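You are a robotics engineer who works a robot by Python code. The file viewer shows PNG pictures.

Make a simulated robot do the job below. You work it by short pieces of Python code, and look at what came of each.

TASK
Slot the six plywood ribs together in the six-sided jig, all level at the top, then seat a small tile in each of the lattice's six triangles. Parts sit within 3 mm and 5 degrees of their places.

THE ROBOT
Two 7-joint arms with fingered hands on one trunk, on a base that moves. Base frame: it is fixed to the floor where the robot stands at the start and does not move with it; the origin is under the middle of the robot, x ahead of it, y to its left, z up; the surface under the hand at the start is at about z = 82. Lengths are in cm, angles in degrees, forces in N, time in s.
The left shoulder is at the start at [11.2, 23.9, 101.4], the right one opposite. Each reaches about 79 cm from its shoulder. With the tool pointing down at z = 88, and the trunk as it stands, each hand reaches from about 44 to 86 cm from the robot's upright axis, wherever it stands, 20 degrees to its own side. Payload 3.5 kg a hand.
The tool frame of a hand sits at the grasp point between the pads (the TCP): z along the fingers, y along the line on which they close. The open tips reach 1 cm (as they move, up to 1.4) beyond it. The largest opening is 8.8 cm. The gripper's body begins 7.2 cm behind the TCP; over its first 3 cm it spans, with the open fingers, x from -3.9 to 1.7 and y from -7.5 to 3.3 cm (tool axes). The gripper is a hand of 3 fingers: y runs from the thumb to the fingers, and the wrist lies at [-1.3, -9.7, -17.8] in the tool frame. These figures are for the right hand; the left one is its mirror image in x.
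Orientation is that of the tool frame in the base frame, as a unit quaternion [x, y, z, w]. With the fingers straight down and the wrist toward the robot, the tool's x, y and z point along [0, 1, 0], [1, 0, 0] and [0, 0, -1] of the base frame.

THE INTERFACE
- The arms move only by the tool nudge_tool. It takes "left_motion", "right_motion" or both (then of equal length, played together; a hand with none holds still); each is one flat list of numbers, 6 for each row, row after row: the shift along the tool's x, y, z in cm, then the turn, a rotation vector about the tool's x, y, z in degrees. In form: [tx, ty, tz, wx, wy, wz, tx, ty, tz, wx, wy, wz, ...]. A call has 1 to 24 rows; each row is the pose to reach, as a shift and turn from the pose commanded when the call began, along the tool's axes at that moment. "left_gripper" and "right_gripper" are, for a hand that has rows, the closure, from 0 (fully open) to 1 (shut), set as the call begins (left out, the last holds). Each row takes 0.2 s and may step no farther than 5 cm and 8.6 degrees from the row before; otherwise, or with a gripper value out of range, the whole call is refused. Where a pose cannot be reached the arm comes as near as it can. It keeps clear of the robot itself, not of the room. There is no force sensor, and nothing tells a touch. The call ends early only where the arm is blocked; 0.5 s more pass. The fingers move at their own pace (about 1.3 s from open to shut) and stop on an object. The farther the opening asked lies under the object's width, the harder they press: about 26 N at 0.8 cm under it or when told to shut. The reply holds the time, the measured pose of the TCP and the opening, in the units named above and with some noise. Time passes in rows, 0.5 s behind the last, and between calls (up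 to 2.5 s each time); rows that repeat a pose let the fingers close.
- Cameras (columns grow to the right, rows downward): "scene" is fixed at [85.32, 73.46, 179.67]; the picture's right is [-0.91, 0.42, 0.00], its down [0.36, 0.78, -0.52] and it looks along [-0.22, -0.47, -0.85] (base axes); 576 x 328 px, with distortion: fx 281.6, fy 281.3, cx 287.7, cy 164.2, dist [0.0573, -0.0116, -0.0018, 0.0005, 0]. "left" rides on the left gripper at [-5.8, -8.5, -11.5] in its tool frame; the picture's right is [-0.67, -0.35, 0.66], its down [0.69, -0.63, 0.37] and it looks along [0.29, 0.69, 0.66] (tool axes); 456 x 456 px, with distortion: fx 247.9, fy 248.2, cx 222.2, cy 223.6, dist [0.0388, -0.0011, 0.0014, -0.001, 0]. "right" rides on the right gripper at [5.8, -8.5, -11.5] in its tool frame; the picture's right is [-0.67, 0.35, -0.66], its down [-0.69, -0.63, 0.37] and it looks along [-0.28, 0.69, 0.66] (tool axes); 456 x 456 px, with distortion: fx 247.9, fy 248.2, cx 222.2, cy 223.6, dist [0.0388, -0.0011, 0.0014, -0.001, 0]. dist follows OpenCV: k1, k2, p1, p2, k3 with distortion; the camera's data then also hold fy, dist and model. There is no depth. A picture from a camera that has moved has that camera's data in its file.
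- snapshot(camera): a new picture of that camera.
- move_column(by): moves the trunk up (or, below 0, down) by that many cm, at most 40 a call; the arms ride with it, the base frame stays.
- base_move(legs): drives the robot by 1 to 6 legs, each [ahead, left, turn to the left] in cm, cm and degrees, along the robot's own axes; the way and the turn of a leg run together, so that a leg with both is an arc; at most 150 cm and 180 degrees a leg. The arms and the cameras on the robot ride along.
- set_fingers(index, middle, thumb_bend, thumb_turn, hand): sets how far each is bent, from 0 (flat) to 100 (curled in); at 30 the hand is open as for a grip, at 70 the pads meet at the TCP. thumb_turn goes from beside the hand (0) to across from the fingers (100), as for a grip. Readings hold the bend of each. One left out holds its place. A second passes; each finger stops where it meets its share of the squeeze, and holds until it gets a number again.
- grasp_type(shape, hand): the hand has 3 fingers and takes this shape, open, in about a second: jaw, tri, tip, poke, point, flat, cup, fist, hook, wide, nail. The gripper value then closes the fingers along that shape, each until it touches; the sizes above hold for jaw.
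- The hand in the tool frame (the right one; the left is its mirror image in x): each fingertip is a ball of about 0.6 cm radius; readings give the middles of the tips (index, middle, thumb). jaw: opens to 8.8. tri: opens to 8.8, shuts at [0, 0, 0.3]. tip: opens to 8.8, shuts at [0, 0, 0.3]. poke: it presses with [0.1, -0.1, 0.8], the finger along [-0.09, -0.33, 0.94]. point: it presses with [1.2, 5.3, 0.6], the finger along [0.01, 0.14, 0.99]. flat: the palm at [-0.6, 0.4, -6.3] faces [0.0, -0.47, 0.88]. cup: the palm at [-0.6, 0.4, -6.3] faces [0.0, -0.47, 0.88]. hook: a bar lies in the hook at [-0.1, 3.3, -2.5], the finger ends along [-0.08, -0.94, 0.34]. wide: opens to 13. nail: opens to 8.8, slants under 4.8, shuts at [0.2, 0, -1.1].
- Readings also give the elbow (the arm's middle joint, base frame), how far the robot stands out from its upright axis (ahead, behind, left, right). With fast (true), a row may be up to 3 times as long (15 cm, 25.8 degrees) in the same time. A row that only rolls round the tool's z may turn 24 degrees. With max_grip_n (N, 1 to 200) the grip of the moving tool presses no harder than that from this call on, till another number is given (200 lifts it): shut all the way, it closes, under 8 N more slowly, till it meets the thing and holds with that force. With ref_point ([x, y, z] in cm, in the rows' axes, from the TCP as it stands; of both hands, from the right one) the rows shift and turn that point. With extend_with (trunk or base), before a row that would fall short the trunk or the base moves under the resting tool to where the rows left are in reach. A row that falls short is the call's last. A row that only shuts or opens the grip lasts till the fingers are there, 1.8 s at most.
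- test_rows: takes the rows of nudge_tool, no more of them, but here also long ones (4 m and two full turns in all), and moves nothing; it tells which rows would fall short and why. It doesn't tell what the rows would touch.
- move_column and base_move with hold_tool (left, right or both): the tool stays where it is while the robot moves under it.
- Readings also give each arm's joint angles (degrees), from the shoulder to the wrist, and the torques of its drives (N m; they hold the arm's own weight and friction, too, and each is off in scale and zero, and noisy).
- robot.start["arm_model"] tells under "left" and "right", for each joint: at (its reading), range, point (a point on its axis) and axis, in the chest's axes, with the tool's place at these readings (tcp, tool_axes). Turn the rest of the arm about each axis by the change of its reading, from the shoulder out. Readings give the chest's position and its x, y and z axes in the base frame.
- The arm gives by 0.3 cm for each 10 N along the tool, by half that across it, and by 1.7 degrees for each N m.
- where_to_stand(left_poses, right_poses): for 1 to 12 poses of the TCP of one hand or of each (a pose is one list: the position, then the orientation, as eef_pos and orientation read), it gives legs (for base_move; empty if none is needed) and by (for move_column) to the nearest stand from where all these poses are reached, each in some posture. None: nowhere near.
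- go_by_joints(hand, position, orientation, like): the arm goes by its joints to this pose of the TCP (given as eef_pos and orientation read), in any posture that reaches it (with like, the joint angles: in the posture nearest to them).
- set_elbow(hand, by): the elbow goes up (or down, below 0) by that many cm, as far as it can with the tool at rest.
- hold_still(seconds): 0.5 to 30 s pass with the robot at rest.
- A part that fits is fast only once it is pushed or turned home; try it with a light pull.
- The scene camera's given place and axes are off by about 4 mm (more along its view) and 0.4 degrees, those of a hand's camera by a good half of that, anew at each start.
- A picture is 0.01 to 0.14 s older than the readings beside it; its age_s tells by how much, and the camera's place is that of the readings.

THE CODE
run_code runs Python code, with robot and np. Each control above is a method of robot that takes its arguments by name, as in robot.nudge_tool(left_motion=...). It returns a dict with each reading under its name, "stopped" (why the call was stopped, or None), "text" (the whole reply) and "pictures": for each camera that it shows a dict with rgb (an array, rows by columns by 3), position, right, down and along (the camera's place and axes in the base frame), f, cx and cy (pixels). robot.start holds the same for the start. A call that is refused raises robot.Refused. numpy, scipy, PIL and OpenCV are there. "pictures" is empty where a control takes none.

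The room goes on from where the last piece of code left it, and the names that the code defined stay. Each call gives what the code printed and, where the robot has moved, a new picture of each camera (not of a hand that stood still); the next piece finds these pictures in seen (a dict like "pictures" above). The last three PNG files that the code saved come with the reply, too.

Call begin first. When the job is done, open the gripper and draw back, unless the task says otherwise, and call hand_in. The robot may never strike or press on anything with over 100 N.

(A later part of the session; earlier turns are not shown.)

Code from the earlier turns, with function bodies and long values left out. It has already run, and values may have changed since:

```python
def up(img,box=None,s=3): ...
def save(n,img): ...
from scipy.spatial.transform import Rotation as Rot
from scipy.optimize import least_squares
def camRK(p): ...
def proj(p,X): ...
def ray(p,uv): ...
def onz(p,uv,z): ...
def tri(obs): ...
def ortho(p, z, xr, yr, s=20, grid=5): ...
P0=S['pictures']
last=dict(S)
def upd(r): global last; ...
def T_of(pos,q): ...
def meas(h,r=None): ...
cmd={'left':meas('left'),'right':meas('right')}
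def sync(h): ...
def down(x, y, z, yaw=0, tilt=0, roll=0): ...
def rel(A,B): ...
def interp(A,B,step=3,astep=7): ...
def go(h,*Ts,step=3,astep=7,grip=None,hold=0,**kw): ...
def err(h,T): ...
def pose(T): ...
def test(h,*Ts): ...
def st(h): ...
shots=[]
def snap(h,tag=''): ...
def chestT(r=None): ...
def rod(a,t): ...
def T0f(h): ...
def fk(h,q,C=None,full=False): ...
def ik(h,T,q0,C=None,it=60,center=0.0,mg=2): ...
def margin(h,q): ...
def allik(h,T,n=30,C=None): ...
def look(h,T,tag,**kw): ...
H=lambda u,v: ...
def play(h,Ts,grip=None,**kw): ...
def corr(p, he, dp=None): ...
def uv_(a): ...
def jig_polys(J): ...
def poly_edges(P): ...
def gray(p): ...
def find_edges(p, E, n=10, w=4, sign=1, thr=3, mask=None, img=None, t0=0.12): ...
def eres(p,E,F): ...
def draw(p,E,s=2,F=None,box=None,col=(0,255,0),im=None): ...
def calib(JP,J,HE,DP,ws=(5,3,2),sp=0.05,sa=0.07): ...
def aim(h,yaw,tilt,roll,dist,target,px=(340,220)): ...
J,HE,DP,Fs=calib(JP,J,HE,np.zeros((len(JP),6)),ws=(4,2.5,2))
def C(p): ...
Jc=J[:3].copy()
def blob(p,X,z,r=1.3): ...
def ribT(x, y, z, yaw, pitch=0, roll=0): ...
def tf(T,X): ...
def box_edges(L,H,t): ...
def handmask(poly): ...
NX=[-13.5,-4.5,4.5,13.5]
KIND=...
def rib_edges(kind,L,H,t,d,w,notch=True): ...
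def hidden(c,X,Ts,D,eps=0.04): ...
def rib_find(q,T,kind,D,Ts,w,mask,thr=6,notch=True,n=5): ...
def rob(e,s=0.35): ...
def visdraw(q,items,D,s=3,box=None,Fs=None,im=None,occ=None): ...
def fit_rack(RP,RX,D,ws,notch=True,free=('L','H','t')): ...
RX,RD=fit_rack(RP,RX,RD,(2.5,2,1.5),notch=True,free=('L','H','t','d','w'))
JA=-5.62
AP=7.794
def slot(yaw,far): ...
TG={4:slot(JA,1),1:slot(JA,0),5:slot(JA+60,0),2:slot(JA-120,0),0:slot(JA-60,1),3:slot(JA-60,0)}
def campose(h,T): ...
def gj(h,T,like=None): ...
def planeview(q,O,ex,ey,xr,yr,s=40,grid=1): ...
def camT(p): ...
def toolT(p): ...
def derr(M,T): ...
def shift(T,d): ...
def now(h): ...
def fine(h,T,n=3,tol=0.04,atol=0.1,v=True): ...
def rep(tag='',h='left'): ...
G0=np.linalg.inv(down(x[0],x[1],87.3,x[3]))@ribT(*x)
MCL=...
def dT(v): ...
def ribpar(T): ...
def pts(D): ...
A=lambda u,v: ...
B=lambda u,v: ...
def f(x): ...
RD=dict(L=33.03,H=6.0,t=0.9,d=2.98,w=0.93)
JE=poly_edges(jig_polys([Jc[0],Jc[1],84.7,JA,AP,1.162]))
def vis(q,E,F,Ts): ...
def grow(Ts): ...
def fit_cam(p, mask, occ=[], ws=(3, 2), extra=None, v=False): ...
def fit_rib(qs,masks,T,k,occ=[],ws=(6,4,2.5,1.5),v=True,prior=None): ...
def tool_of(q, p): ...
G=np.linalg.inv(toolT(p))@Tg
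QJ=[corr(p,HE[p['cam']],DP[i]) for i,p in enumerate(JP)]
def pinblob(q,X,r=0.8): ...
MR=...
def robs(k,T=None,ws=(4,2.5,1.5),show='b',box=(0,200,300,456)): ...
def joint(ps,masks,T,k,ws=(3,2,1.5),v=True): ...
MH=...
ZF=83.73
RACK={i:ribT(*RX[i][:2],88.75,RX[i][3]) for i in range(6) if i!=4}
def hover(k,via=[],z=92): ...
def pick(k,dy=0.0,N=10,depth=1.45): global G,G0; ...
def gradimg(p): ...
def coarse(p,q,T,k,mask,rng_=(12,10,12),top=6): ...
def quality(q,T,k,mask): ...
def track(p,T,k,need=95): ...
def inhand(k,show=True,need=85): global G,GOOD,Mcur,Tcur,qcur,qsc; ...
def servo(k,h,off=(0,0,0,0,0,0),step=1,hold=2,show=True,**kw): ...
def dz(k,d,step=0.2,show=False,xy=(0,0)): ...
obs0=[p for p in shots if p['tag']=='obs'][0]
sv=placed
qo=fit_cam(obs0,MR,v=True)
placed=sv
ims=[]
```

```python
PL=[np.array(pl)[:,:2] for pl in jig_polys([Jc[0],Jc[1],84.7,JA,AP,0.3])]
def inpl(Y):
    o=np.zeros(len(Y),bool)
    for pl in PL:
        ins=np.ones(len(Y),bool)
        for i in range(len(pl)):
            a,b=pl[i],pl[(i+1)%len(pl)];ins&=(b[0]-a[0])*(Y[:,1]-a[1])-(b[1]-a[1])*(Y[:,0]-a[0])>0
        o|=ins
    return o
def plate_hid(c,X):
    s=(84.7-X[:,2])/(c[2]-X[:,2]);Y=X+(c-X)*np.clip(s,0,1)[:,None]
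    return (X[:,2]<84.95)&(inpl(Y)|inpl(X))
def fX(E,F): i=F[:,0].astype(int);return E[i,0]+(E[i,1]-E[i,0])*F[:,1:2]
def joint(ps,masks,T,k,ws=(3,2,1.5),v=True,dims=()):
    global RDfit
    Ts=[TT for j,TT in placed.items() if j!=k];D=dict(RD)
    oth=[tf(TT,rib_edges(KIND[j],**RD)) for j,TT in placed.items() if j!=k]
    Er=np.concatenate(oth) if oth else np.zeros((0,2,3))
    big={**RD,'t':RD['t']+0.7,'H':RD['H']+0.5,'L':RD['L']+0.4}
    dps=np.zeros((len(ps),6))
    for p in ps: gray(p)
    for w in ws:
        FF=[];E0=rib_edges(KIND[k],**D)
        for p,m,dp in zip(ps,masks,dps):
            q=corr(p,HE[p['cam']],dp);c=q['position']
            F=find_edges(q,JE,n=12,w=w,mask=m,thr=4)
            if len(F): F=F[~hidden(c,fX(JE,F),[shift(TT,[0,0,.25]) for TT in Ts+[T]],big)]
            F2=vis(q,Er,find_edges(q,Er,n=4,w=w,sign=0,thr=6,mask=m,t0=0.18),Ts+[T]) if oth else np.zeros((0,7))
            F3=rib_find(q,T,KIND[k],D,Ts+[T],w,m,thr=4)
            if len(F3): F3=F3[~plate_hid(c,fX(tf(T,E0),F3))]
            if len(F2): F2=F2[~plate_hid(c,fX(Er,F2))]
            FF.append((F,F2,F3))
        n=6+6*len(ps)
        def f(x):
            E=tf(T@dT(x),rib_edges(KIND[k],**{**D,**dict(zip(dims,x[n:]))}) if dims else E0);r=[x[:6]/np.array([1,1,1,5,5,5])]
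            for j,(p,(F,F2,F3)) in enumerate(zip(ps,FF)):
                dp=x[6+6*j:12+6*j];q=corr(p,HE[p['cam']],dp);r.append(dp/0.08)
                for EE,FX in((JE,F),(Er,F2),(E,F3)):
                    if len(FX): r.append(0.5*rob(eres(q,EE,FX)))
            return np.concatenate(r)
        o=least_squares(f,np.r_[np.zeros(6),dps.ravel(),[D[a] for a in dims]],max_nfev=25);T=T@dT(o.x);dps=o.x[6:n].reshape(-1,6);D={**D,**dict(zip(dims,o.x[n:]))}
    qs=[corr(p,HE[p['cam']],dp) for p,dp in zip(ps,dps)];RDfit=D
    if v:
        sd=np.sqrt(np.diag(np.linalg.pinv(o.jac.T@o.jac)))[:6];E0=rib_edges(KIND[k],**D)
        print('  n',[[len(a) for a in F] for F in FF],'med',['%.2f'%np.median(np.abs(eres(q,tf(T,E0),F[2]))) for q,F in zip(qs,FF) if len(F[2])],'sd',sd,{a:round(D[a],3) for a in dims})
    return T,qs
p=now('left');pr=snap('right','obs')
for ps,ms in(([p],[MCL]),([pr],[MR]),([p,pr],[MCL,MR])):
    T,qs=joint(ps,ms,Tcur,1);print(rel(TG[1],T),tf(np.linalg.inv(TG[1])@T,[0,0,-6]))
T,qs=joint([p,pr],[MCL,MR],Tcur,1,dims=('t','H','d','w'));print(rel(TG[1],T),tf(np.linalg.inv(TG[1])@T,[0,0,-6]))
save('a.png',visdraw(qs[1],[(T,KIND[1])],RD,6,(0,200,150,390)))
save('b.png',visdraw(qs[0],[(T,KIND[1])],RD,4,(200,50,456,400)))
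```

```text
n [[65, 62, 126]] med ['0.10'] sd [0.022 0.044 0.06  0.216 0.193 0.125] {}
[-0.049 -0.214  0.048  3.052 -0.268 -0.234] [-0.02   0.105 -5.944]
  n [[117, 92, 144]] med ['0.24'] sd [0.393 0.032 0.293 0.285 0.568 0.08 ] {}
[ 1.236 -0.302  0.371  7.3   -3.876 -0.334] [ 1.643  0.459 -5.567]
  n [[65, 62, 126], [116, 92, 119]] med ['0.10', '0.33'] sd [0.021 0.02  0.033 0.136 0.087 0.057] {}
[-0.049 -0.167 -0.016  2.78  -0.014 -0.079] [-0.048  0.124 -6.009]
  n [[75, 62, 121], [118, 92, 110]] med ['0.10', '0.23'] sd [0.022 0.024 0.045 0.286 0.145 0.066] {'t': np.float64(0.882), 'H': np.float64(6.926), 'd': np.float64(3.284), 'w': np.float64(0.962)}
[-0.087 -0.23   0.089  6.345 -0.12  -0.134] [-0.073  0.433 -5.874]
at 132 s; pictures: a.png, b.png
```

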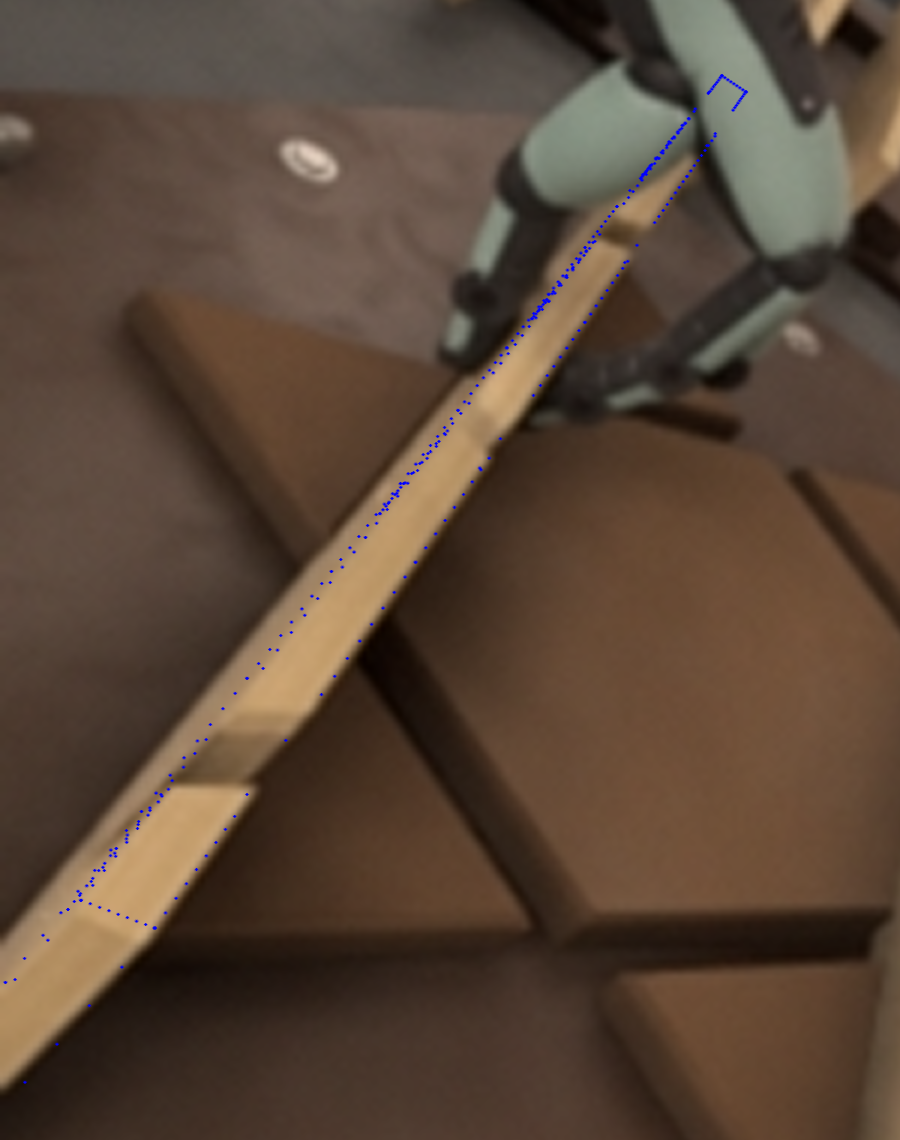

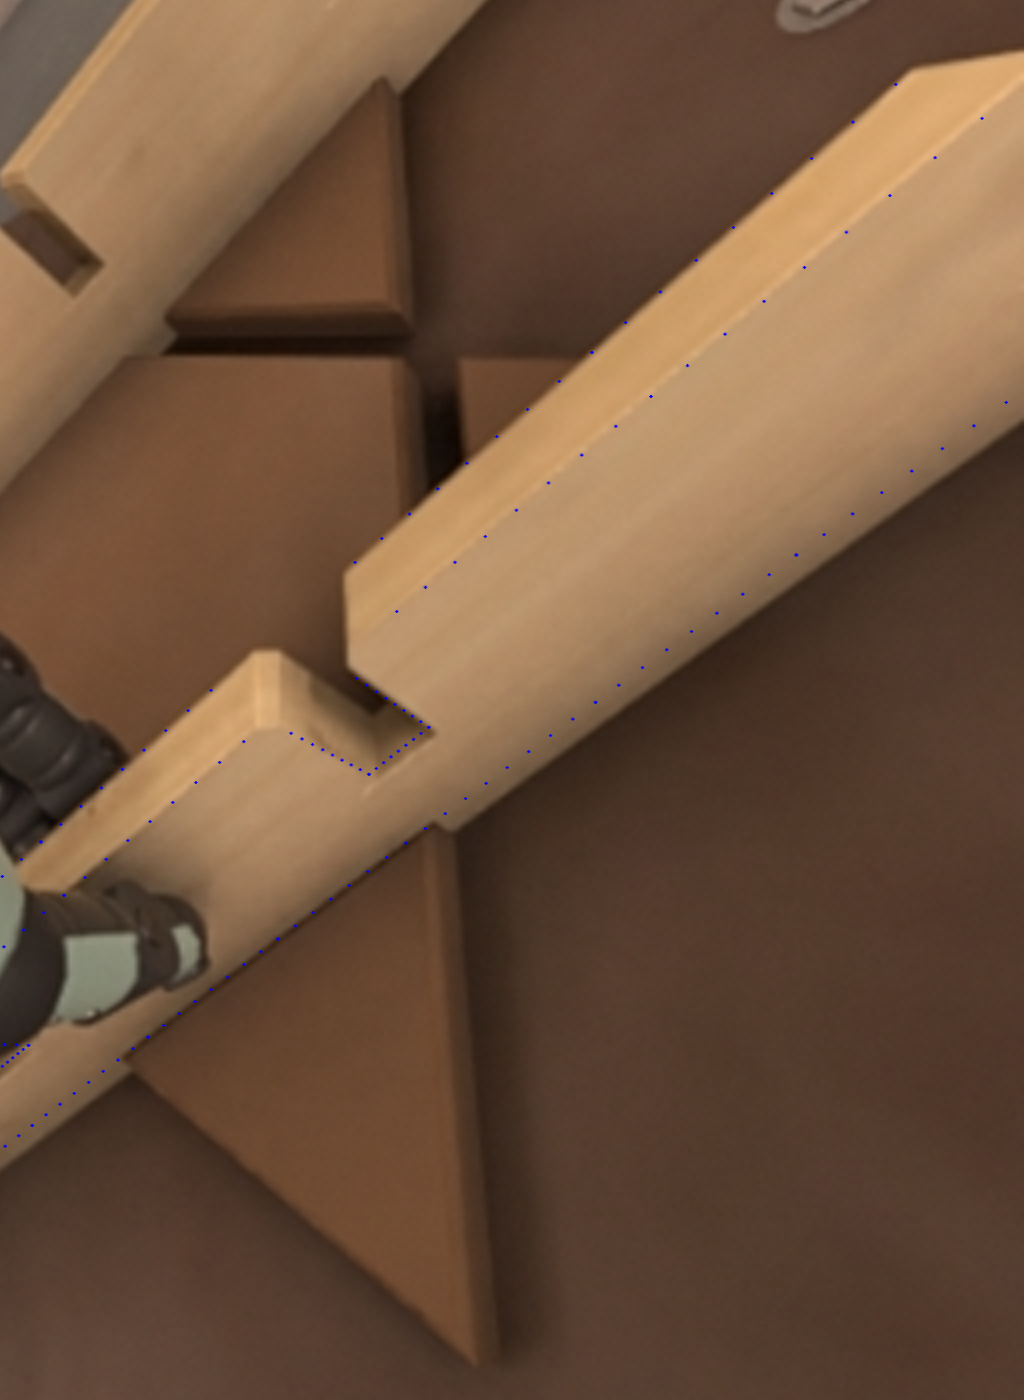

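```python
go('left',shift(cmd['left'],TG[1][:3,1]*0.15),step=0.1,hold=1);inhand(1,show=False)
go('left',cmd['left'],grip=0.72,hold=3)
p=now('left');T,qs=joint([p],[MH],Tcur,1,ws=(5,3,2,1.5));print(rel(TG[1],T))
go('left',shift(cmd['left'],[0,0,4]),step=1)
L=[down(52,14,100,-5),down(60,10,101,-6,10,0),down(58,20,102,-50,10,0),down(58.5,22,99,-85)]
t=test('left',*L);print(t[:200])
ps=[look('left',TT,'A2') for TT in L]
save('b.png',np.vstack([np.hstack([p['rgb'] for p in ps[:2]]),np.hstack([p['rgb'] for p in ps[2:]])]))
T1,qs=joint(ps,[MH]*4,T,1,ws=(3,2,1.5));print(rel(TG[1],T1))
```

```text
n [[59, 62, 120], [112, 90, 119]] med ['0.13', '0.32'] sd [0.021 0.021 0.032 0.142 0.088 0.059] {}
  q 117 in hand [-0.048 -0.062  0.098  1.215 -0.423 -3.936] tool err [ 0.247 -0.115  0.027  0.059 -0.329  0.449] w 0.48 [[-0.58, 0.57, 0.32], [0.89, 0.83, 0.29], [-0.04, -1.02, 0.29]]
  RIB vs slot [-0.045  0.049 -0.024  0.733 -0.049 -0.073]  bottom xy [-0.04   0.125] tq [11.84, 4.51, 5.54, 1.03]
  n [[63, 62, 114]] med ['0.10'] sd [0.022 0.047 0.057 0.238 0.183 0.13 ] {}
[-0.046  0.052  0.046  0.528 -0.326 -0.26 ]
every row is in reach
left fingertips at the last pose, as now bent (base frame): [[58.2, 20.2, 98.7], [59.6, 20.3, 98.7], [58.4, 23.9, 98.8]]
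left t 137.6 pos [ 52.21  14.03 100.07] yaw -4.62 z [ 0.006 -0.003 -1.   ] err [ 0.21   0.03   0.07  -0.176 -0.317  0.38 ] w 2.54 q [94.4, 62.4, -39.0, 120.8, 116.6, -128.6, 113.0]
left t 138.9 pos [ 60.16   9.8  100.99] yaw -5.79 z [-0.169  0.014 -0.986] err [ 0.16  -0.2   -0.01  -0.191 -0.24   0.237] w 2.54 q [101.9, 46.3, -42.1, 89.4, 116.7, -132.4, 99.7]
left t 141.0 pos [ 58.23  20.12 102.13] yaw -49.85 z [-0.107  0.131 -0.986] err [ 0.23   0.12   0.13  -0.128 -0.28   0.132] w 2.54 q [88.7, 54.1, -20.6, 88.5, 133.1, -135.6, 48.8]
left t 142.9 pos [58.55 22.03 98.95] yaw -84.73 z [ 0.002 -0.002 -1.   ] err [ 0.05   0.03  -0.05  -0.109 -0.119  0.273] w 2.54 q [81.7, 51.2, -12.3, 78.7, 147.0, -137.8, 11.4]
  n [[93, 83, 150], [119, 69, 76], [133, 74, 177], [110, 68, 168]] med ['0.13', '0.20', '0.12', '0.15'] sd [0.015 0.011 0.027 0.09  0.11  0.035] {}
[-0.007  0.045 -0.039  0.045 -0.19  -0.001]
at 143 s; pictures: scene, left, b.png
```

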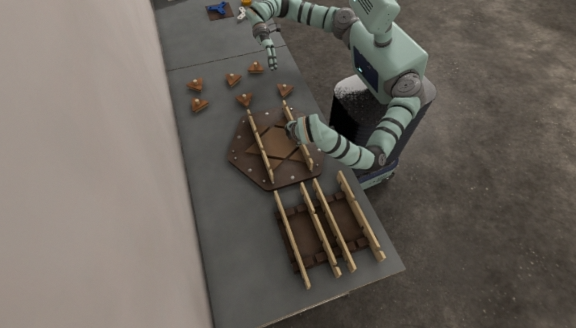

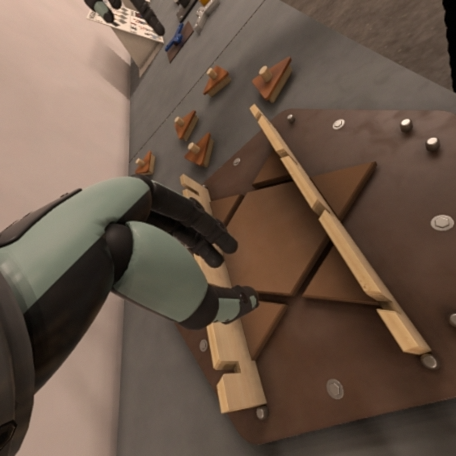

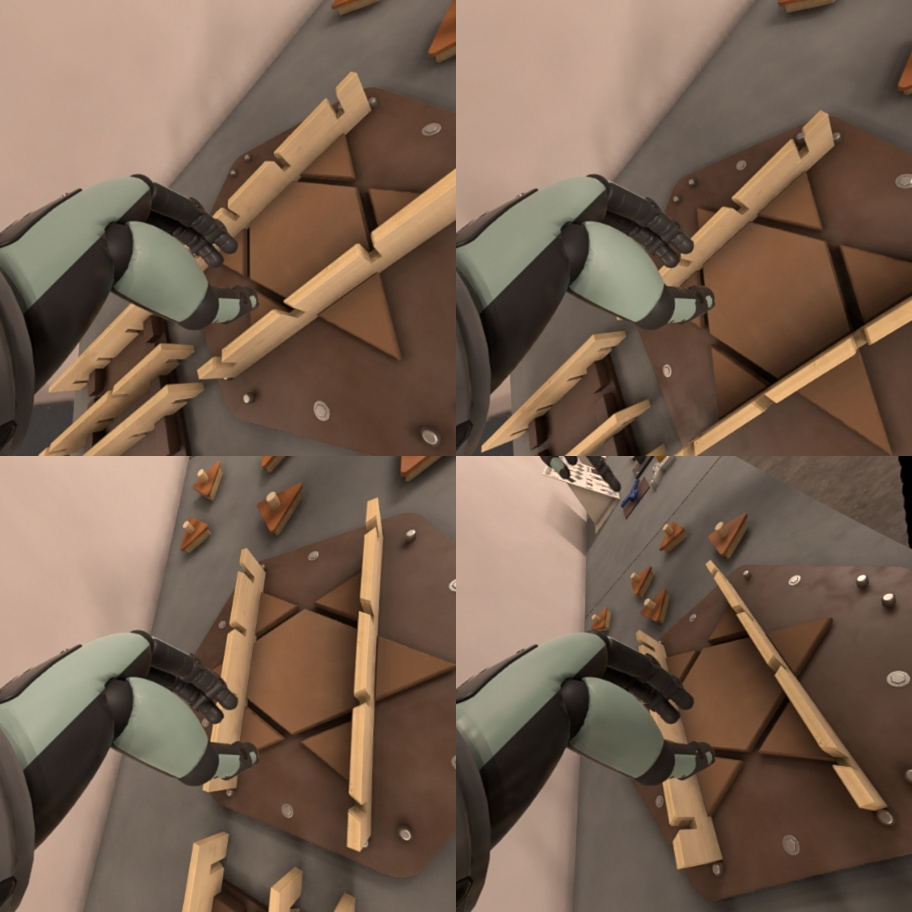

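```python
placed[1]=TG[1]@dT(np.array([-0.01,0.045,-0.03,0,0,0]))
T4,qs=joint(ps,[MH]*4,placed[4],4,ws=(2,1.5));print(rel(TG[4],T4))
sc=snap('scene')
save('a.png',up(sc['rgb'],(300,0,480,220),5))
print('foot',onz(P0['left'],[(327,385),(250,405)],3),onz(P0['right'],[(92,412),(150,452)],3))
print('edge',onz(C(dict(P0['left'],cam='left')),[(153,451),(455,298)],82),onz(C(dict(P0['right'],cam='right')),[(1,325),(160,453)],82))
for k in(5,2,0,3):
    y=ribpar(TG[k])[3];c=TG[k][:3,3]
    print(k,y,robot.where_to_stand(left_poses=[pose(down(*RX[k][:2],z,-5.6)) for z in(87,97)]+[pose(down(c[0],c[1],z,y)) for z in(88,97)])['text'])
```

```text
n [[94, 119, 109], [119, 61, 92], [131, 139, 103], [110, 135, 87]] med ['0.17', '0.24', '0.17', '0.13'] sd [0.014 0.026 0.034 0.261 0.13  0.101] {}
[ 0.008  0.131 -0.037  0.639 -0.19   0.088]
foot [[ 46.118  65.305   3.   ]
 [ 55.308 103.568   3.   ]] [[ 36.581 -39.863   3.   ]
 [ 35.287 -68.569   3.   ]]
edge [[42.286 71.982 82.   ]
 [36.621 16.941 82.   ]] [[ 35.203   1.759  82.   ]
 [ 32.834 -22.318  82.   ]]
5 54.379999999999995 legs: []
by: 0.0
2 -125.62 legs: [[15.0, 0.0, 0.0]]
by: 0.0
0 -65.61999999999998 legs: [[15.0, 0.0, 0.0]]
by: 0.0
3 -65.61999999999998 legs: []
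by: 0.0
at 143 s; pictures: scene, a.png
```

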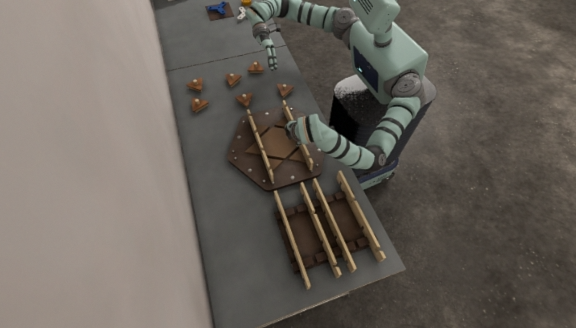

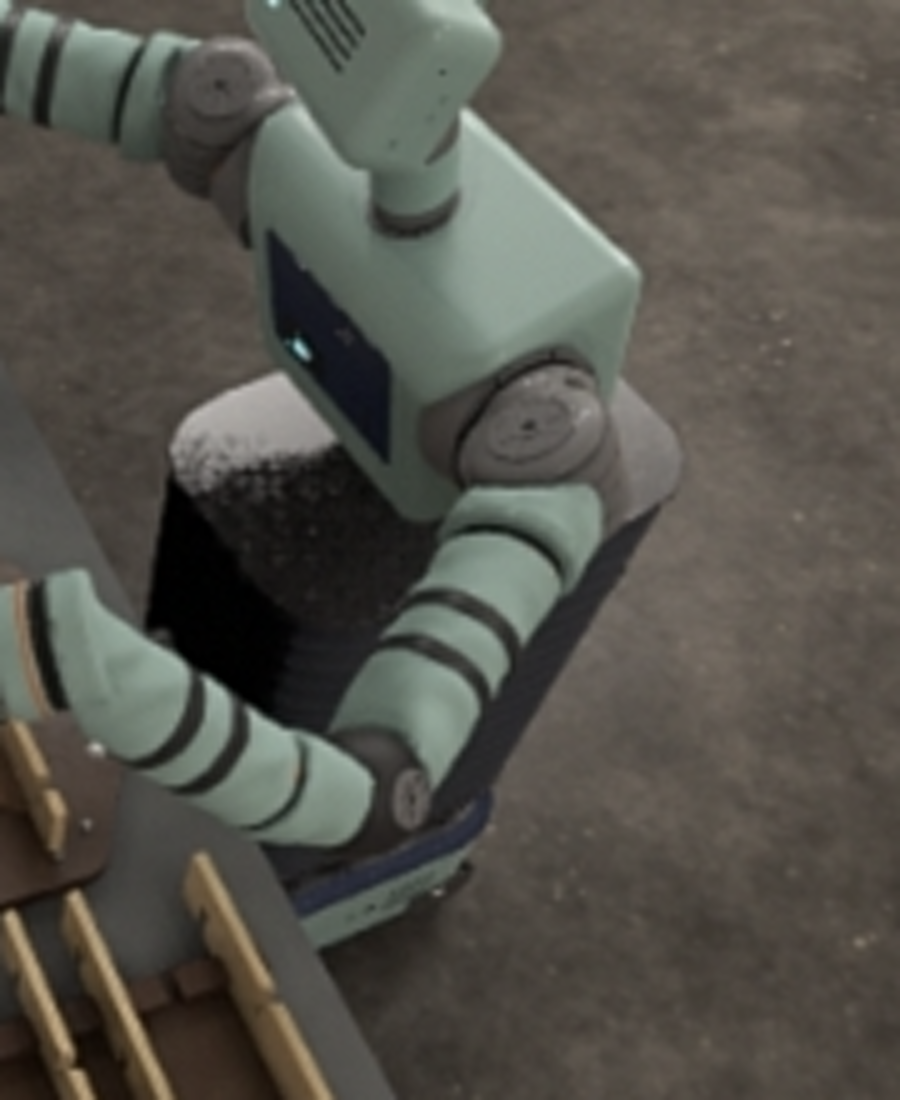

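```python
for z in(55,60,65,70,75,80): print(z,onz(sc,[(334,90),(437,91)],z).ravel())
print(onz(sc,[(398,162),(362,190)],12))
def basedT(dx,dy,rot=0):
    B=np.eye(4);B[:3,:3]=Rot.from_euler('z',rot,degrees=True).as_matrix();B[:3,3]=[dx,dy,0];return B
def follow(h,Ts,q0,Cc,center=0.15):
    q=np.array(q0,float);mm=999;emax=0;A=Ts[0];q,e,_=ik(h,A,q,Cc,center=0.3);qs0=q.copy()
    for B in Ts[1:]:
        for T in interp(A,B,4,8):
            qn,e,p=ik(h,T,q,Cc,center=center,it=32);emax=max(emax,e);mm=min(mm,margin(h,qn));q=qn
        A=B
    return mm,emax,qs0,q,p[3]
def path(k):
    y=ribpar(TG[k])[3];c=TG[k][:3,3]
    return [down(*RX[k][:2],87,-5.6),down(*RX[k][:2],97,-5.6),down(c[0],c[1]+12,97,(y-5.6)/2),down(c[0],c[1],97,y),down(c[0],c[1],88,y)]
for k in(5,2):
  for b in[(0,0),(8,0),(8,-10),(8,10)]:
    Cc=basedT(*b)@chestT()
    for o in allik('left',path(k)[0],14,Cc)[:4]:
        r=follow('left',path(k),o[0],Cc)
        print(k,b,'margin %.0f err %.1f'%r[:2],np.round(r[2]),np.round(r[3]),np.round(r[4]))
```

```text
55 [  5.814 -31.692  55.    -49.218  -4.487  55.   ]
60 [  9.003 -27.475  60.    -43.823  -1.361  60.   ]
65 [ 12.192 -23.258  65.    -38.427   1.765  65.   ]
70 [ 15.38  -19.041  70.    -33.031   4.891  70.   ]
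75 [ 18.569 -14.823  75.    -27.635   8.017  75.   ]
80 [ 21.757 -10.606  80.    -22.239  11.143  80.   ]
[[-27.383  11.413  12.   ]
 [  6.783  19.481  12.   ]]
5 (0, 0) margin 2 err 19.8 [ -6.  83.  35. 102. 108. -77.  23.] [ -64.  145.   95.  116.  105. -105.  170.] [ 31.  42. 112.]
5 (0, 0) margin 2 err 19.8 [  2.  77.  34. 102. 106. -86.  25.] [ -64.  145.   95.  116.  105. -105.  170.] [ 31.  42. 112.]
5 (0, 0) margin 2 err 4.9 [118.  25. 112. 105.  78. 114.  31.] [ 68. -21.  -1.  93.  50. 162. 156.] [31.  8. 84.]
5 (0, 0) margin 2 err 8.6 [ 118.   25.  112.  105.  -26. -115.  -72.] [ 144.  -21.  145.   58. -114.  -94.   89.] [ 32.   1. 111.]
5 (8, 0) margin 2 err 13.0 [-18.  69.  53. 115. 110. -89.  24.] [-50. 145.  84. 125. 112. -99. 170.] [ 38.  41. 116.]
5 (8, 0) margin 2 err 13.0 [-14.  67.  52. 115. 110. -93.  26.] [-50. 145.  84. 125. 112. -99. 170.] [ 38.  41. 116.]
5 (8, 0) margin 2 err 13.0 [ 41. 141. -65. 117. -13.  21. 117.] [-50. 145.  84. 125. 112. -99. 170.] [ 38.  41. 116.]
5 (8, 0) margin 2 err 15.3 [  26.  145.  -58.  116. -149.  -23.  -81.] [ -44.  145.   77.  122. -117.   94.  -58.] [ 37.  41. 117.]
5 (8, -10) margin 2 err 5.9 [-10.  70.  53.  92. 115. -95.   7.] [ -64.  145.   96.  123.  116. -118.  170.] [ 39.  32. 112.]
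5 (8, -10) margin 2 err 19.9 [ -21.   75.   53.   91. -110.   84.  134.] [ 116.    3. -107.    4. -162.  162.  170.] [ 48.  -0. 104.]
5 (8, -10) margin 2 err 5.7 [121.  49. 115.  93.  68. 111.  22.] [ 51. -21.  -5. 124.  39. 162. 133.] [34. -1. 79.]
5 (8, -10) margin 2 err 10.1 [ 49. 131. -75.  94. -19.  39. 105.] [ -64.  145.   96.  123.  116. -118.  170.] [ 39.  32. 112.]
5 (8, 10) margin 2 err 20.8 [-20.  74.  49. 132. 102. -84.  45.] [-64. 145. 100. 123. 109. -98. 170.] [ 39.  52. 112.]
5 (8, 10) margin 2 err 20.8 [-16.  72.  48. 132. 103. -89.  46.] [-50. 145.  86. 124. 108. -90. 170.] [ 38.  51. 116.]
5 (8, 10) margin 2 err 21.0 [130.  14. 116. 136.  73. 114.  14.] [168. -21. 145.  88.  29. 105. 170.] [ 32.   9. 119.]
5 (8, 10) margin 2 err 21.0 [129.  14. 116. 136.  73. 115.  14.] [168. -21. 145.  88.  29. 105. 170.] [ 32.   9. 119.]
2 (0, 0) margin 2 err 1.2 [ 51.  70.  -2.  73.  95. -91.  21.] [ 104.   26.  -15.   11.  133. -156.  -47.] [ 43.  24. 105.]
2 (0, 0) margin 2 err 0.9 [104.  21.  98.  75.  97. 109.  68.] [111.  19. 109.  11.  49. 156. -12.] [ 43.  24. 105.]
2 (0, 0) margin 2 err 1.7 [  59.   85.  -31.   74. -111.   70.  158.] [109.  30. -94.  11. -91. 139.  11.] [ 43.  24. 105.]
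2 (0, 0) margin 2 err 1.7 [ 94.  93. -85.  75. -85.  51. 161.] [109.  30. -94.  11. -91. 139.  11.] [ 43.  24. 105.]
2 (8, 0) margin 2 err 4.2 [ 28.  72.  17.  93. 100. -95.  28.] [  88.   52.  -48.   71.  161. -127.  -38.] [ 47.  38. 100.]
2 (8, 0) margin 2 err 4.2 [ 20.  92.   3.  92. 108. -68.  22.] [  88.   52.  -48.   71.  161. -127.  -38.] [ 47.  38. 100.]
2 (8, 0) margin 5 err 0.0 [ 109.   18.  105.   95.  -15. -117.  -55.] [ 132.   -0.  135.   71.  -44. -144. -102.] [ 47.  11. 112.]
2 (8, 0) margin 5 err 0.0 [ 105.   17.  100.   96.   -8. -123.  -49.] [ 132.   -0.  135.   71.  -44. -144. -102.] [ 47.  11. 112.]
2 (8, -10) margin 5 err 0.0 [ 100.   36.  101.   72.   -8. -119.  -48.] [ 128.   12.  134.   66.  -51. -146. -109.] [ 49.   8. 112.]
2 (8, -10) margin 33 err 0.0 [  29.   90.   -2.   69. -101.   73.  139.] [105.  67. -88.  66. -79. 116.  36.] [ 44.  32. 108.]
2 (8, -10) margin 34 err 0.0 [ 77. 105. -76.  72. -66.  53. 136.] [105.  67. -88.  66. -79. 116.  36.] [ 44.  32. 108.]
2 (8, -10) margin 2 err 5.7 [-34. 129.   8.  64. -16.  44. 114.] [-64. 145.  75.  69. -63. 101.  37.] [ 39.  32. 111.]
2 (8, 10) margin 2 err 0.1 [ 34.  94. -11. 109.  98. -69.  45.] [  91.   39.  -46.   68.  152. -122.  -32.] [49. 41. 99.]
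2 (8, 10) margin 2 err 0.1 [ 32.  77.   4. 109.  96. -91.  48.] [  91.   39.  -46.   68.  152. -122.  -32.] [49. 41. 99.]
2 (8, 10) margin 2 err 0.1 [ 87. 106. -75. 111.  98. -51.  43.] [  91.   39.  -46.   68.  152. -122.  -32.] [49. 41. 99.]
2 (8, 10) margin 5 err 0.0 [ 112.   -0.  103.  111.  -14. -117.  -51.] [ 134.  -11.  136.   68.  -34. -143.  -91.] [ 45.  16. 110.]
at 143 s; pictures: none, as the robot has not moved
```

```python
qA=[60,65,0,100,110,-105,60]
def chk(h,T,b,q0=qA):
    q,e,p=ik(h,T,q0,basedT(*b)@chestT(),center=0.2);return 'm %.0f e %.1f '%(margin(h,q),e)+str(np.round(q))+str(np.round(p[3]))
for b in[(-2,-20,0),(-2,-30,0),(-2,-40,0),(-5,-30,0),(-3,-25,15)]:
    print(b,chk('left',down(55.85,4.65,88,54.4),b),chk('left',down(55.85,4.65,97,54.4),b))
for b in[(6,0,0),(6,10,0),(7,20,0),(8,30,0),(5,20,-15)]:
    print(b,chk('left',down(64.9,17.3,88,-125.6),b,[90,40,-20,60,140,-130,-30]),chk('left',down(64.9,17.3,96,-125.6),b,[90,40,-20,60,140,-130,-30]))
x=RX[5]
for yy in(35,40,45):
    print(yy,test('left',down(55,35,100,-30),down(x[0],x[1],96,-5.6),down(x[0],x[1],87,-5.6),down(x[0],x[1],98,-5.6),down(57,yy,98,54.4),down(57,yy,88,54.4)))
```

```text
(-2, -20, 0) m 15 e 0.0 [ 117.   68.  -96.  108.  109. -114.  157.][ 33.  21. 112.] m 21 e 0.0 [ 133.   69. -102.  104.  121. -117.  151.][ 31.  20. 118.]
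(-2, -30, 0) m 29 e 0.0 [  93.   81.  -70.  108.  101. -118.  143.][ 28.  17. 107.] m 33 e 0.0 [ 115.   83.  -83.  104.  114. -121.  139.][ 27.  16. 113.]
(-2, -40, 0) m 43 e 0.0 [  67.   86.  -40.  101.   93. -113.  122.][ 24.  11. 103.] m 45 e 0.0 [  90.   90.  -55.   98.  105. -119.  120.][ 24.  10. 109.]
(-5, -30, 0) m 34 e 0.0 [  92.   76.  -67.  100.   99. -118.  138.][ 27.  16. 106.] m 37 e 0.0 [ 113.   79.  -80.   96.  111. -120.  135.][ 26.  15. 112.]
(-3, -25, 15) m 31 e 0.0 [ 109.   48.  -81.   88.  101. -115.  141.][ 28.  17. 108.] m 36 e 0.0 [ 124.   49.  -88.   84.  114. -115.  136.][ 27.  16. 115.]
(6, 0, 0) m 3 e 0.0 [  91.   49.  -50.   62.  161. -130.  -40.][ 46.  36. 100.] m 2 e 3.3 [  91.   46.  -32.   61.  162. -145.  -22.][ 46.  35. 101.]
(6, 10, 0) m 13 e 0.0 [  92.   35.  -44.   59.  151. -127.  -33.][48. 39. 99.] m 2 e 0.0 [ 101.   35.  -43.   55.  162. -137.  -23.][ 48.  38. 104.]
(7, 20, 0) m 25 e 0.0 [  96.   19.  -37.   51.  139. -126.  -30.][49. 41. 98.] m 14 e 0.0 [ 105.   20.  -37.   46.  150. -134.  -22.][ 50.  40. 104.]
(8, 30, 0) m 22 e 0.0 [ 106.   -1.  -22.   24.  118. -123.  -39.][ 48.  40. 102.] m 13 e 0.4 [ 118.   -3.    8.   15.  100. -135.  -33.][ 47.  39. 108.]
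(5, 20, -15) m 19 e 0.0 [  84.   45.  -38.   72.  145. -119.  -26.][52. 44. 97.] m 8 e 0.0 [  95.   48.  -42.   68.  156. -125.  -19.][ 53.  43. 103.]
35 every row is in reach
left fingertips at the last pose, as now bent (base frame): [[58.5, 36.1, 87.6], [57.4, 36.9, 87.6], [56.0, 33.4, 87.7]]
40 every row is in reach
left fingertips at the last pose, as now bent (base frame): [[58.5, 41.1, 87.6], [57.3, 41.9, 87.6], [55.9, 38.4, 87.7]]
45 every row is in reach
left fingertips at the last pose, as now bent (base frame): [[58.5, 46.1, 87.6], [57.3, 46.9, 87.6], [55.9, 43.4, 87.7]]
at 143 s; pictures: scene
```

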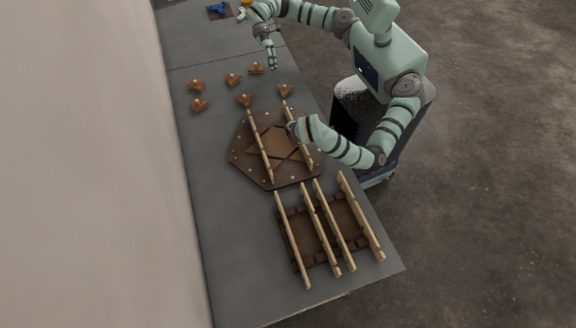

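```python
placed[4]=TG[4]@dT(np.array([0.01,0.13,-0.03,0,0,0.2]))
hover(5,[down(55,35,100,-30)])
```

```text
left t 147.6 pos [47.88 51.53 91.72] yaw -5.27 z [ 0.003 -0.006 -1.   ] err [-0.027 -0.023 -0.28  -0.332 -0.146  0.36 ] w 2.54 q [23.4, 64.9, 39.7, 102.9, 111.2, -122.5, 39.3]
  rib [47.719 51.623 88.89  -5.695 -0.312  0.4  ] n 161 med 0.20
rack [47.907 51.553 88.75  -5.628  0.     0.   ] tool [-0.09   0.107 -0.169 -0.148 -0.099  0.5  ]
at 148 s; pictures: scene, left, a.png
```

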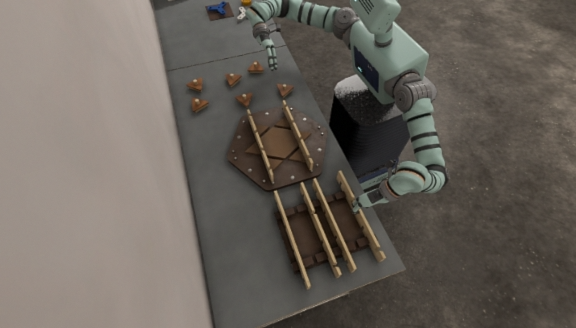

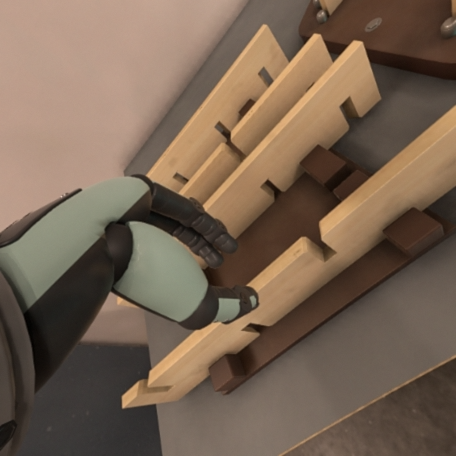

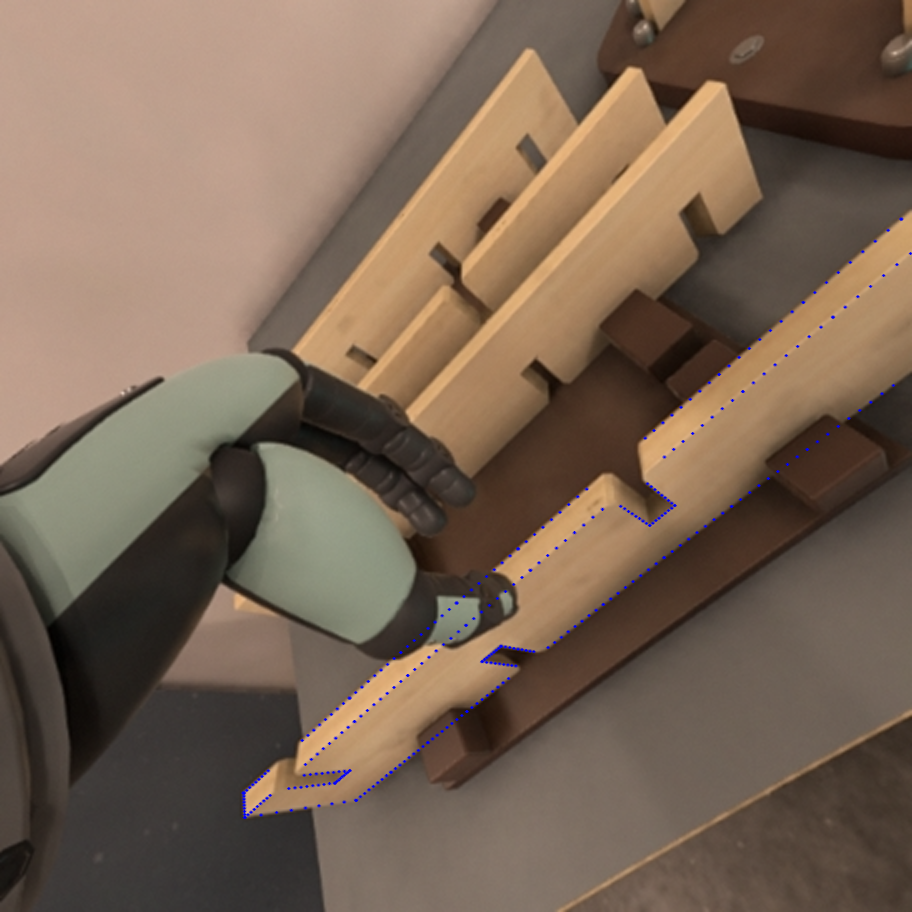

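```python
cmd['left']=shift(cmd['left'],[0.0,0.0,-0.12,-0.15,-0.2,0.35])
RX[5,0]=47.82;RACK[5][0,3]=47.82
pick(5)
L=[down(50,48,98,-5.6),down(57.85,34.65,98,54.4)]
t=test('left',*L);print(t[:100]);assert 'every row' in t
go('left',*L,step=2,astep=4,hold=2);st('left')
p=now('left');ql,T=track(p,toolT(p)@G,5);G=np.linalg.inv(toolT(p))@T;print(ql,rel(G0,G))
```

```text
down cam [-0.102 -0.209 -0.108 -0.239 -0.09  -0.113] | eef [-0.12  -0.093 -0.17 ] w 2.54 tq [4.82, 12.71, 4.7, 2.81, 0.06, 0.35, 0.04]
closed cam [-0.113 -0.221 -0.11  -0.264 -0.089 -0.097] | eef [-0.12  -0.103 -0.17 ] w 0.51 tq [5.42, 13.09, 4.82, 3.25, 0.04, 0.28, 0.08]
[[-0.4, 0.76, 0.29], [0.89, 0.83, 0.27], [0.02, -0.96, 0.12]]
lifted cam [ 0.096 -0.183 -0.038 -0.303 -0.001 -0.06 ] | eef [ 0.24  -0.103  0.16 ] w 0.51 tq [6.04, 13.72, 5.82, 2.33, 0.0, 0.41, 0.03]
[[-0.4, 0.76, 0.29], [0.89, 0.83, 0.27], [0.12, -0.95, 0.23]]
  rib [48.126 51.44  96.773 -6.004  0.946 -1.458] n 170 med 0.15
in hand [-0.083  0.102  0.061 -1.487  1.251 -0.3  ]
every row is in reach
left fingertips at the last pose, as now bent (base frame): [[58.5, 34.9, 97.7
left t 158.7 pos [57.78 34.49 98.04] yaw 53.89 z [-0.001  0.003 -1.   ] err [-0.07  -0.16   0.04   0.144  0.074 -0.509] w 0.58 q [93.2, 77.9, -49.9, 104.1, 121.7, -146.4, 150.3]
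118 [-0.099  0.127  0.094 -2.254  0.56  -2.639]
at 159 s; pictures: scene, left, a.png
```

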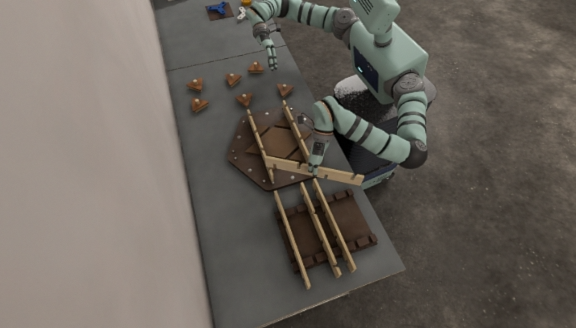

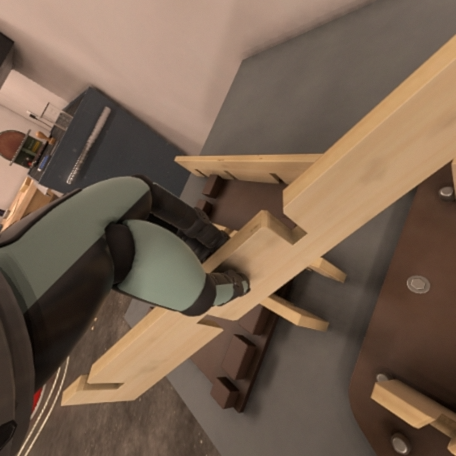

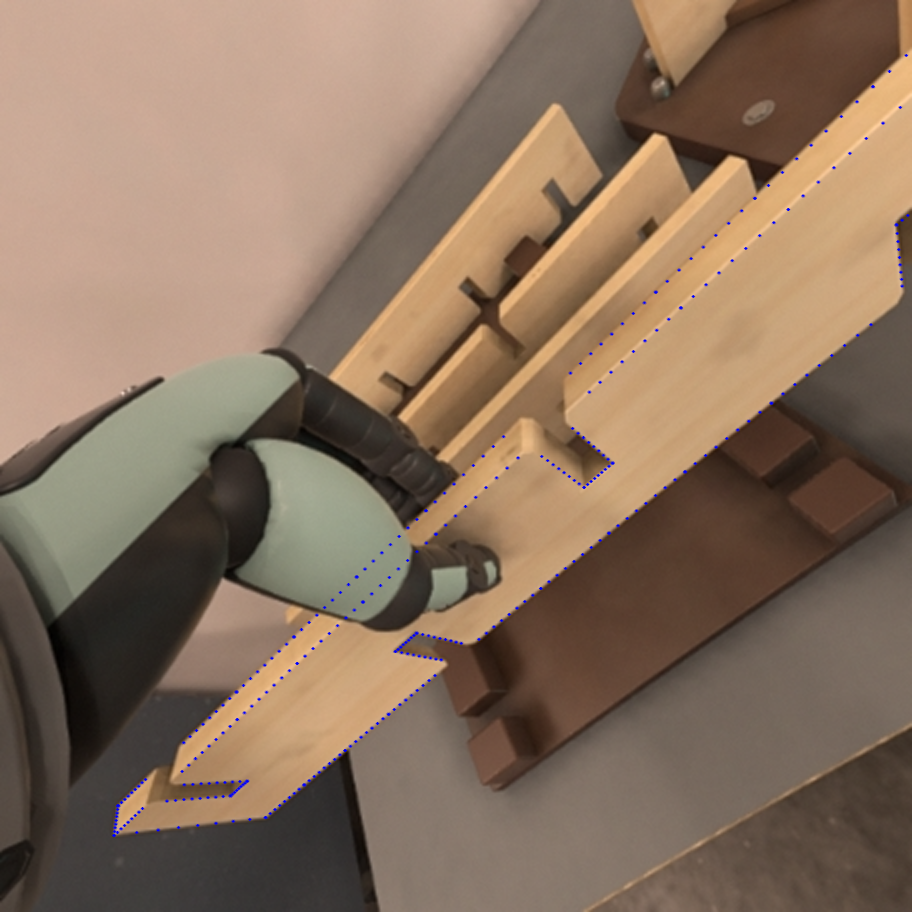

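```python
def bmove(legs,**kw):
    B0=basedT(*last['robot x, y, heading'])
    r=upd(robot.base_move(legs=legs,**kw))
    B1=basedT(*last['robot x, y, heading'])
    print('base',last['robot x, y, heading'],r['stopped'],[l for l in r['text'].split('\n') if 'bump' in l or 'short' in l])
    for h in cmd: cmd[h]=B1@np.linalg.inv(B0)@cmd[h];st(h)
    return r
bmove([[-2,-33,0]])
USE_R=False
inhand(5);
```

```text
base [-2.22, -32.03, -0.1] None []
left t 161.3 pos [55.95  1.77 98.19] yaw 54.11 z [-0.002  0.001 -1.   ] err [ 0.089 -0.879  0.19   0.035  0.109 -0.191] w 0.58 q [93.6, 77.9, -50.3, 103.9, 122.0, -146.5, 150.7]
right t 161.3 pos [ 51.89 -40.88 106.11] yaw 79.69 z [ 0.105  0.565 -0.819] err [-0.046 -0.885  0.11   0.042 -0.101 -0.274] w 8.8 q [86.7, 70.9, -40.0, 102.3, 147.2, -56.4, -19.9]
  n [[69, 126, 156]] med ['0.15'] sd [0.025 0.046 0.049 0.232 0.16  0.122] {}
  q 127 in hand [-0.112  0.223  0.024 -2.949  0.927 -2.411] tool err [ 0.24  -1.108  0.067  0.12  -0.001 -0.227] w 0.58 [[-0.47, 0.64, 0.38], [1.08, 0.96, 0.27], [0.12, -0.95, 0.23]]
  RIB vs slot [ 1.907 -2.157  9.812 -2.85   1.005 -2.715]  bottom xy [ 1.795 -2.452] tq [11.81, 5.36, 6.86, -0.36]
at 161 s; pictures: scene, right, left, a.png
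```

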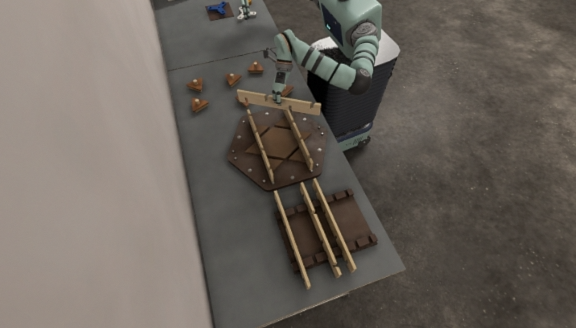

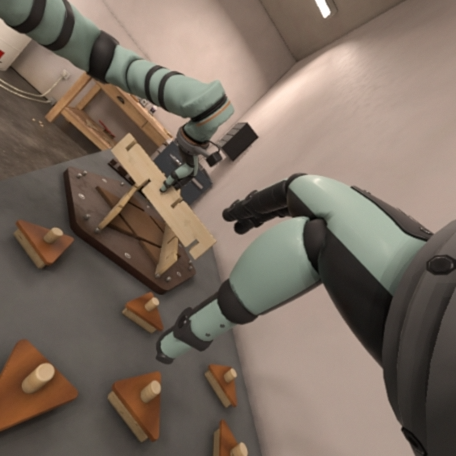

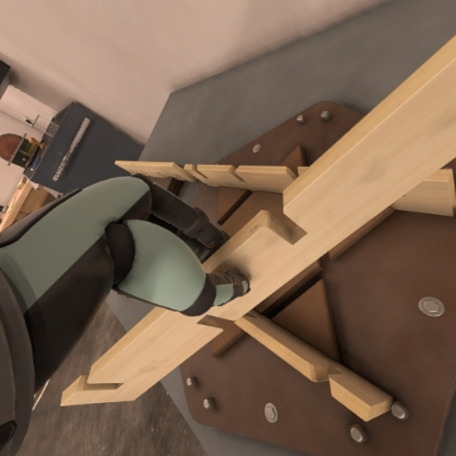

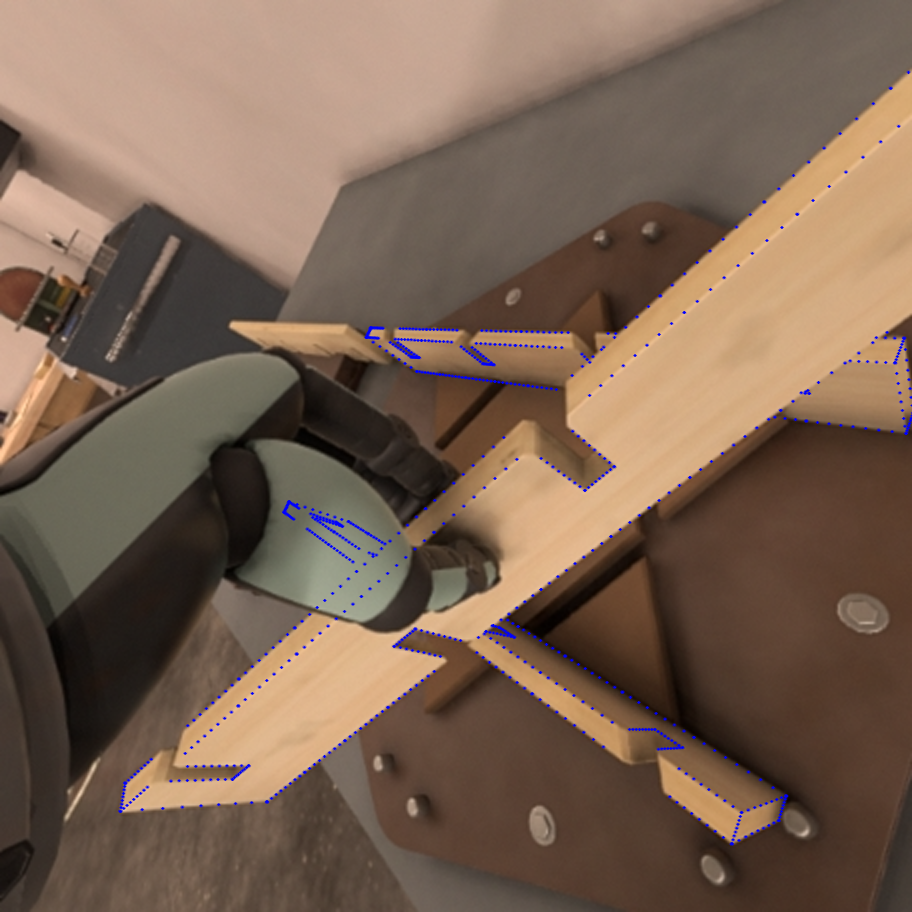

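```python
upd(robot.hold_still(seconds=0.6));print(last['robot x, y, heading']);st('left')
last.pop('pictures',None)
inhand(5,show=False);cmd['left']=Mcur.copy();sync('right')
def cross(k,T=None):
    T=Tcur if T is None else T;out=[]
    for j,Tj in placed.items():
        if j==k or abs(Tj[:3,0]@TG[k][:3,0])>0.9: continue
        A=np.array([tf(T,[x,0,-6]) for x in NX]);B=np.array([tf(Tj,[x,0,-3]) for x in NX])
        d=np.linalg.norm(A[:,None,:2]-B[None,:,:2],axis=-1);a,b=np.unravel_index(d.argmin(),d.shape)
        e1=(tf(T,[NX[a],0,-6])-tf(Tj,[NX[b],0,-3]))@Tj[:3,1];e2=(tf(T,[NX[a],0,-3])-tf(Tj,[NX[b],0,0]))@TG[k][:3,1]
        out.append('x%+.1f: acrossOther %+.2f acrossSelf %+.2f h %.2f'%(NX[a],e1,e2,tf(T,[NX[a],0,-6])[2]-ZF))
    print('   '+' | '.join(out))
servo(5,7.0,(0.05,0.08,0,0,0,0),show=False);cross(5)
servo(5,6.4,(0.05,0.08,0,0,0,0),step=0.5);cross(5)
```

```text
[-2.22, -32.01, 0.0]
left t 161.9 pos [56.07  1.8  97.98] yaw 54.11 z [-0.002  0.001 -1.   ] err [ 0.209 -0.849 -0.02   0.035  0.109 -0.191] w 0.58 q [93.6, 77.9, -50.3, 103.9, 122.0, -146.5, 150.7]
  n [[69, 134, 160]] med ['0.17'] sd [0.025 0.046 0.049 0.227 0.162 0.123] {}
  q 127 in hand [-0.115  0.238  0.015 -3.048  0.92  -2.376] tool err [ 0.247 -0.998  0.037  0.043  0.023 -0.168] w 0.58 [[-0.47, 0.64, 0.38], [1.08, 0.96, 0.27], [0.12, -0.95, 0.23]]
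  RIB vs slot [ 1.844 -2.046  9.772 -3.026  0.971 -2.623]  bottom xy [ 1.735 -2.36 ] tq [12.22, 6.07, 7.09, -0.18]
  n [[67, 110, 160]] med ['0.08'] sd [0.023 0.043 0.046 0.227 0.151 0.115] {}
  q 125 in hand [-0.098  0.146  0.085 -2.51   0.709 -2.415] tool err [-0.05  -0.014 -0.03  -0.102  0.052 -0.289] w 0.58 [[-0.47, 0.64, 0.38], [1.08, 0.96, 0.27], [0.12, -0.95, 0.23]]
  RIB vs slot [ 0.037 -0.052  7.036  0.43  -0.218 -0.328]  bottom xy [ 0.06  -0.007] tq [12.12, 6.67, 7.08, -0.22]
   x+13.5: acrossOther -0.17 acrossSelf -0.19 h 7.09 | x-4.5: acrossOther +0.02 acrossSelf -0.03 h 7.02
  n [[68, 101, 163]] med ['0.10'] sd [0.024 0.045 0.048 0.228 0.151 0.115] {}
  q 123 in hand [-0.097  0.146  0.088 -2.543  0.667 -2.495] tool err [-0.056  0.11   0.066  0.185 -0.197 -0.129] w 0.58 [[-0.47, 0.64, 0.38], [1.08, 0.96, 0.27], [0.12, -0.95, 0.23]]
  RIB vs slot [-0.028  0.168  6.498  0.347 -0.074  0.078]  bottom xy [-0.02   0.205] tq [11.23, 5.88, 7.37, -0.34]
   x+13.5: acrossOther -0.08 acrossSelf +0.13 h 6.52 | x-4.5: acrossOther +0.04 acrossSelf +0.15 h 6.49
at 164 s; pictures: scene, left, a.png
```

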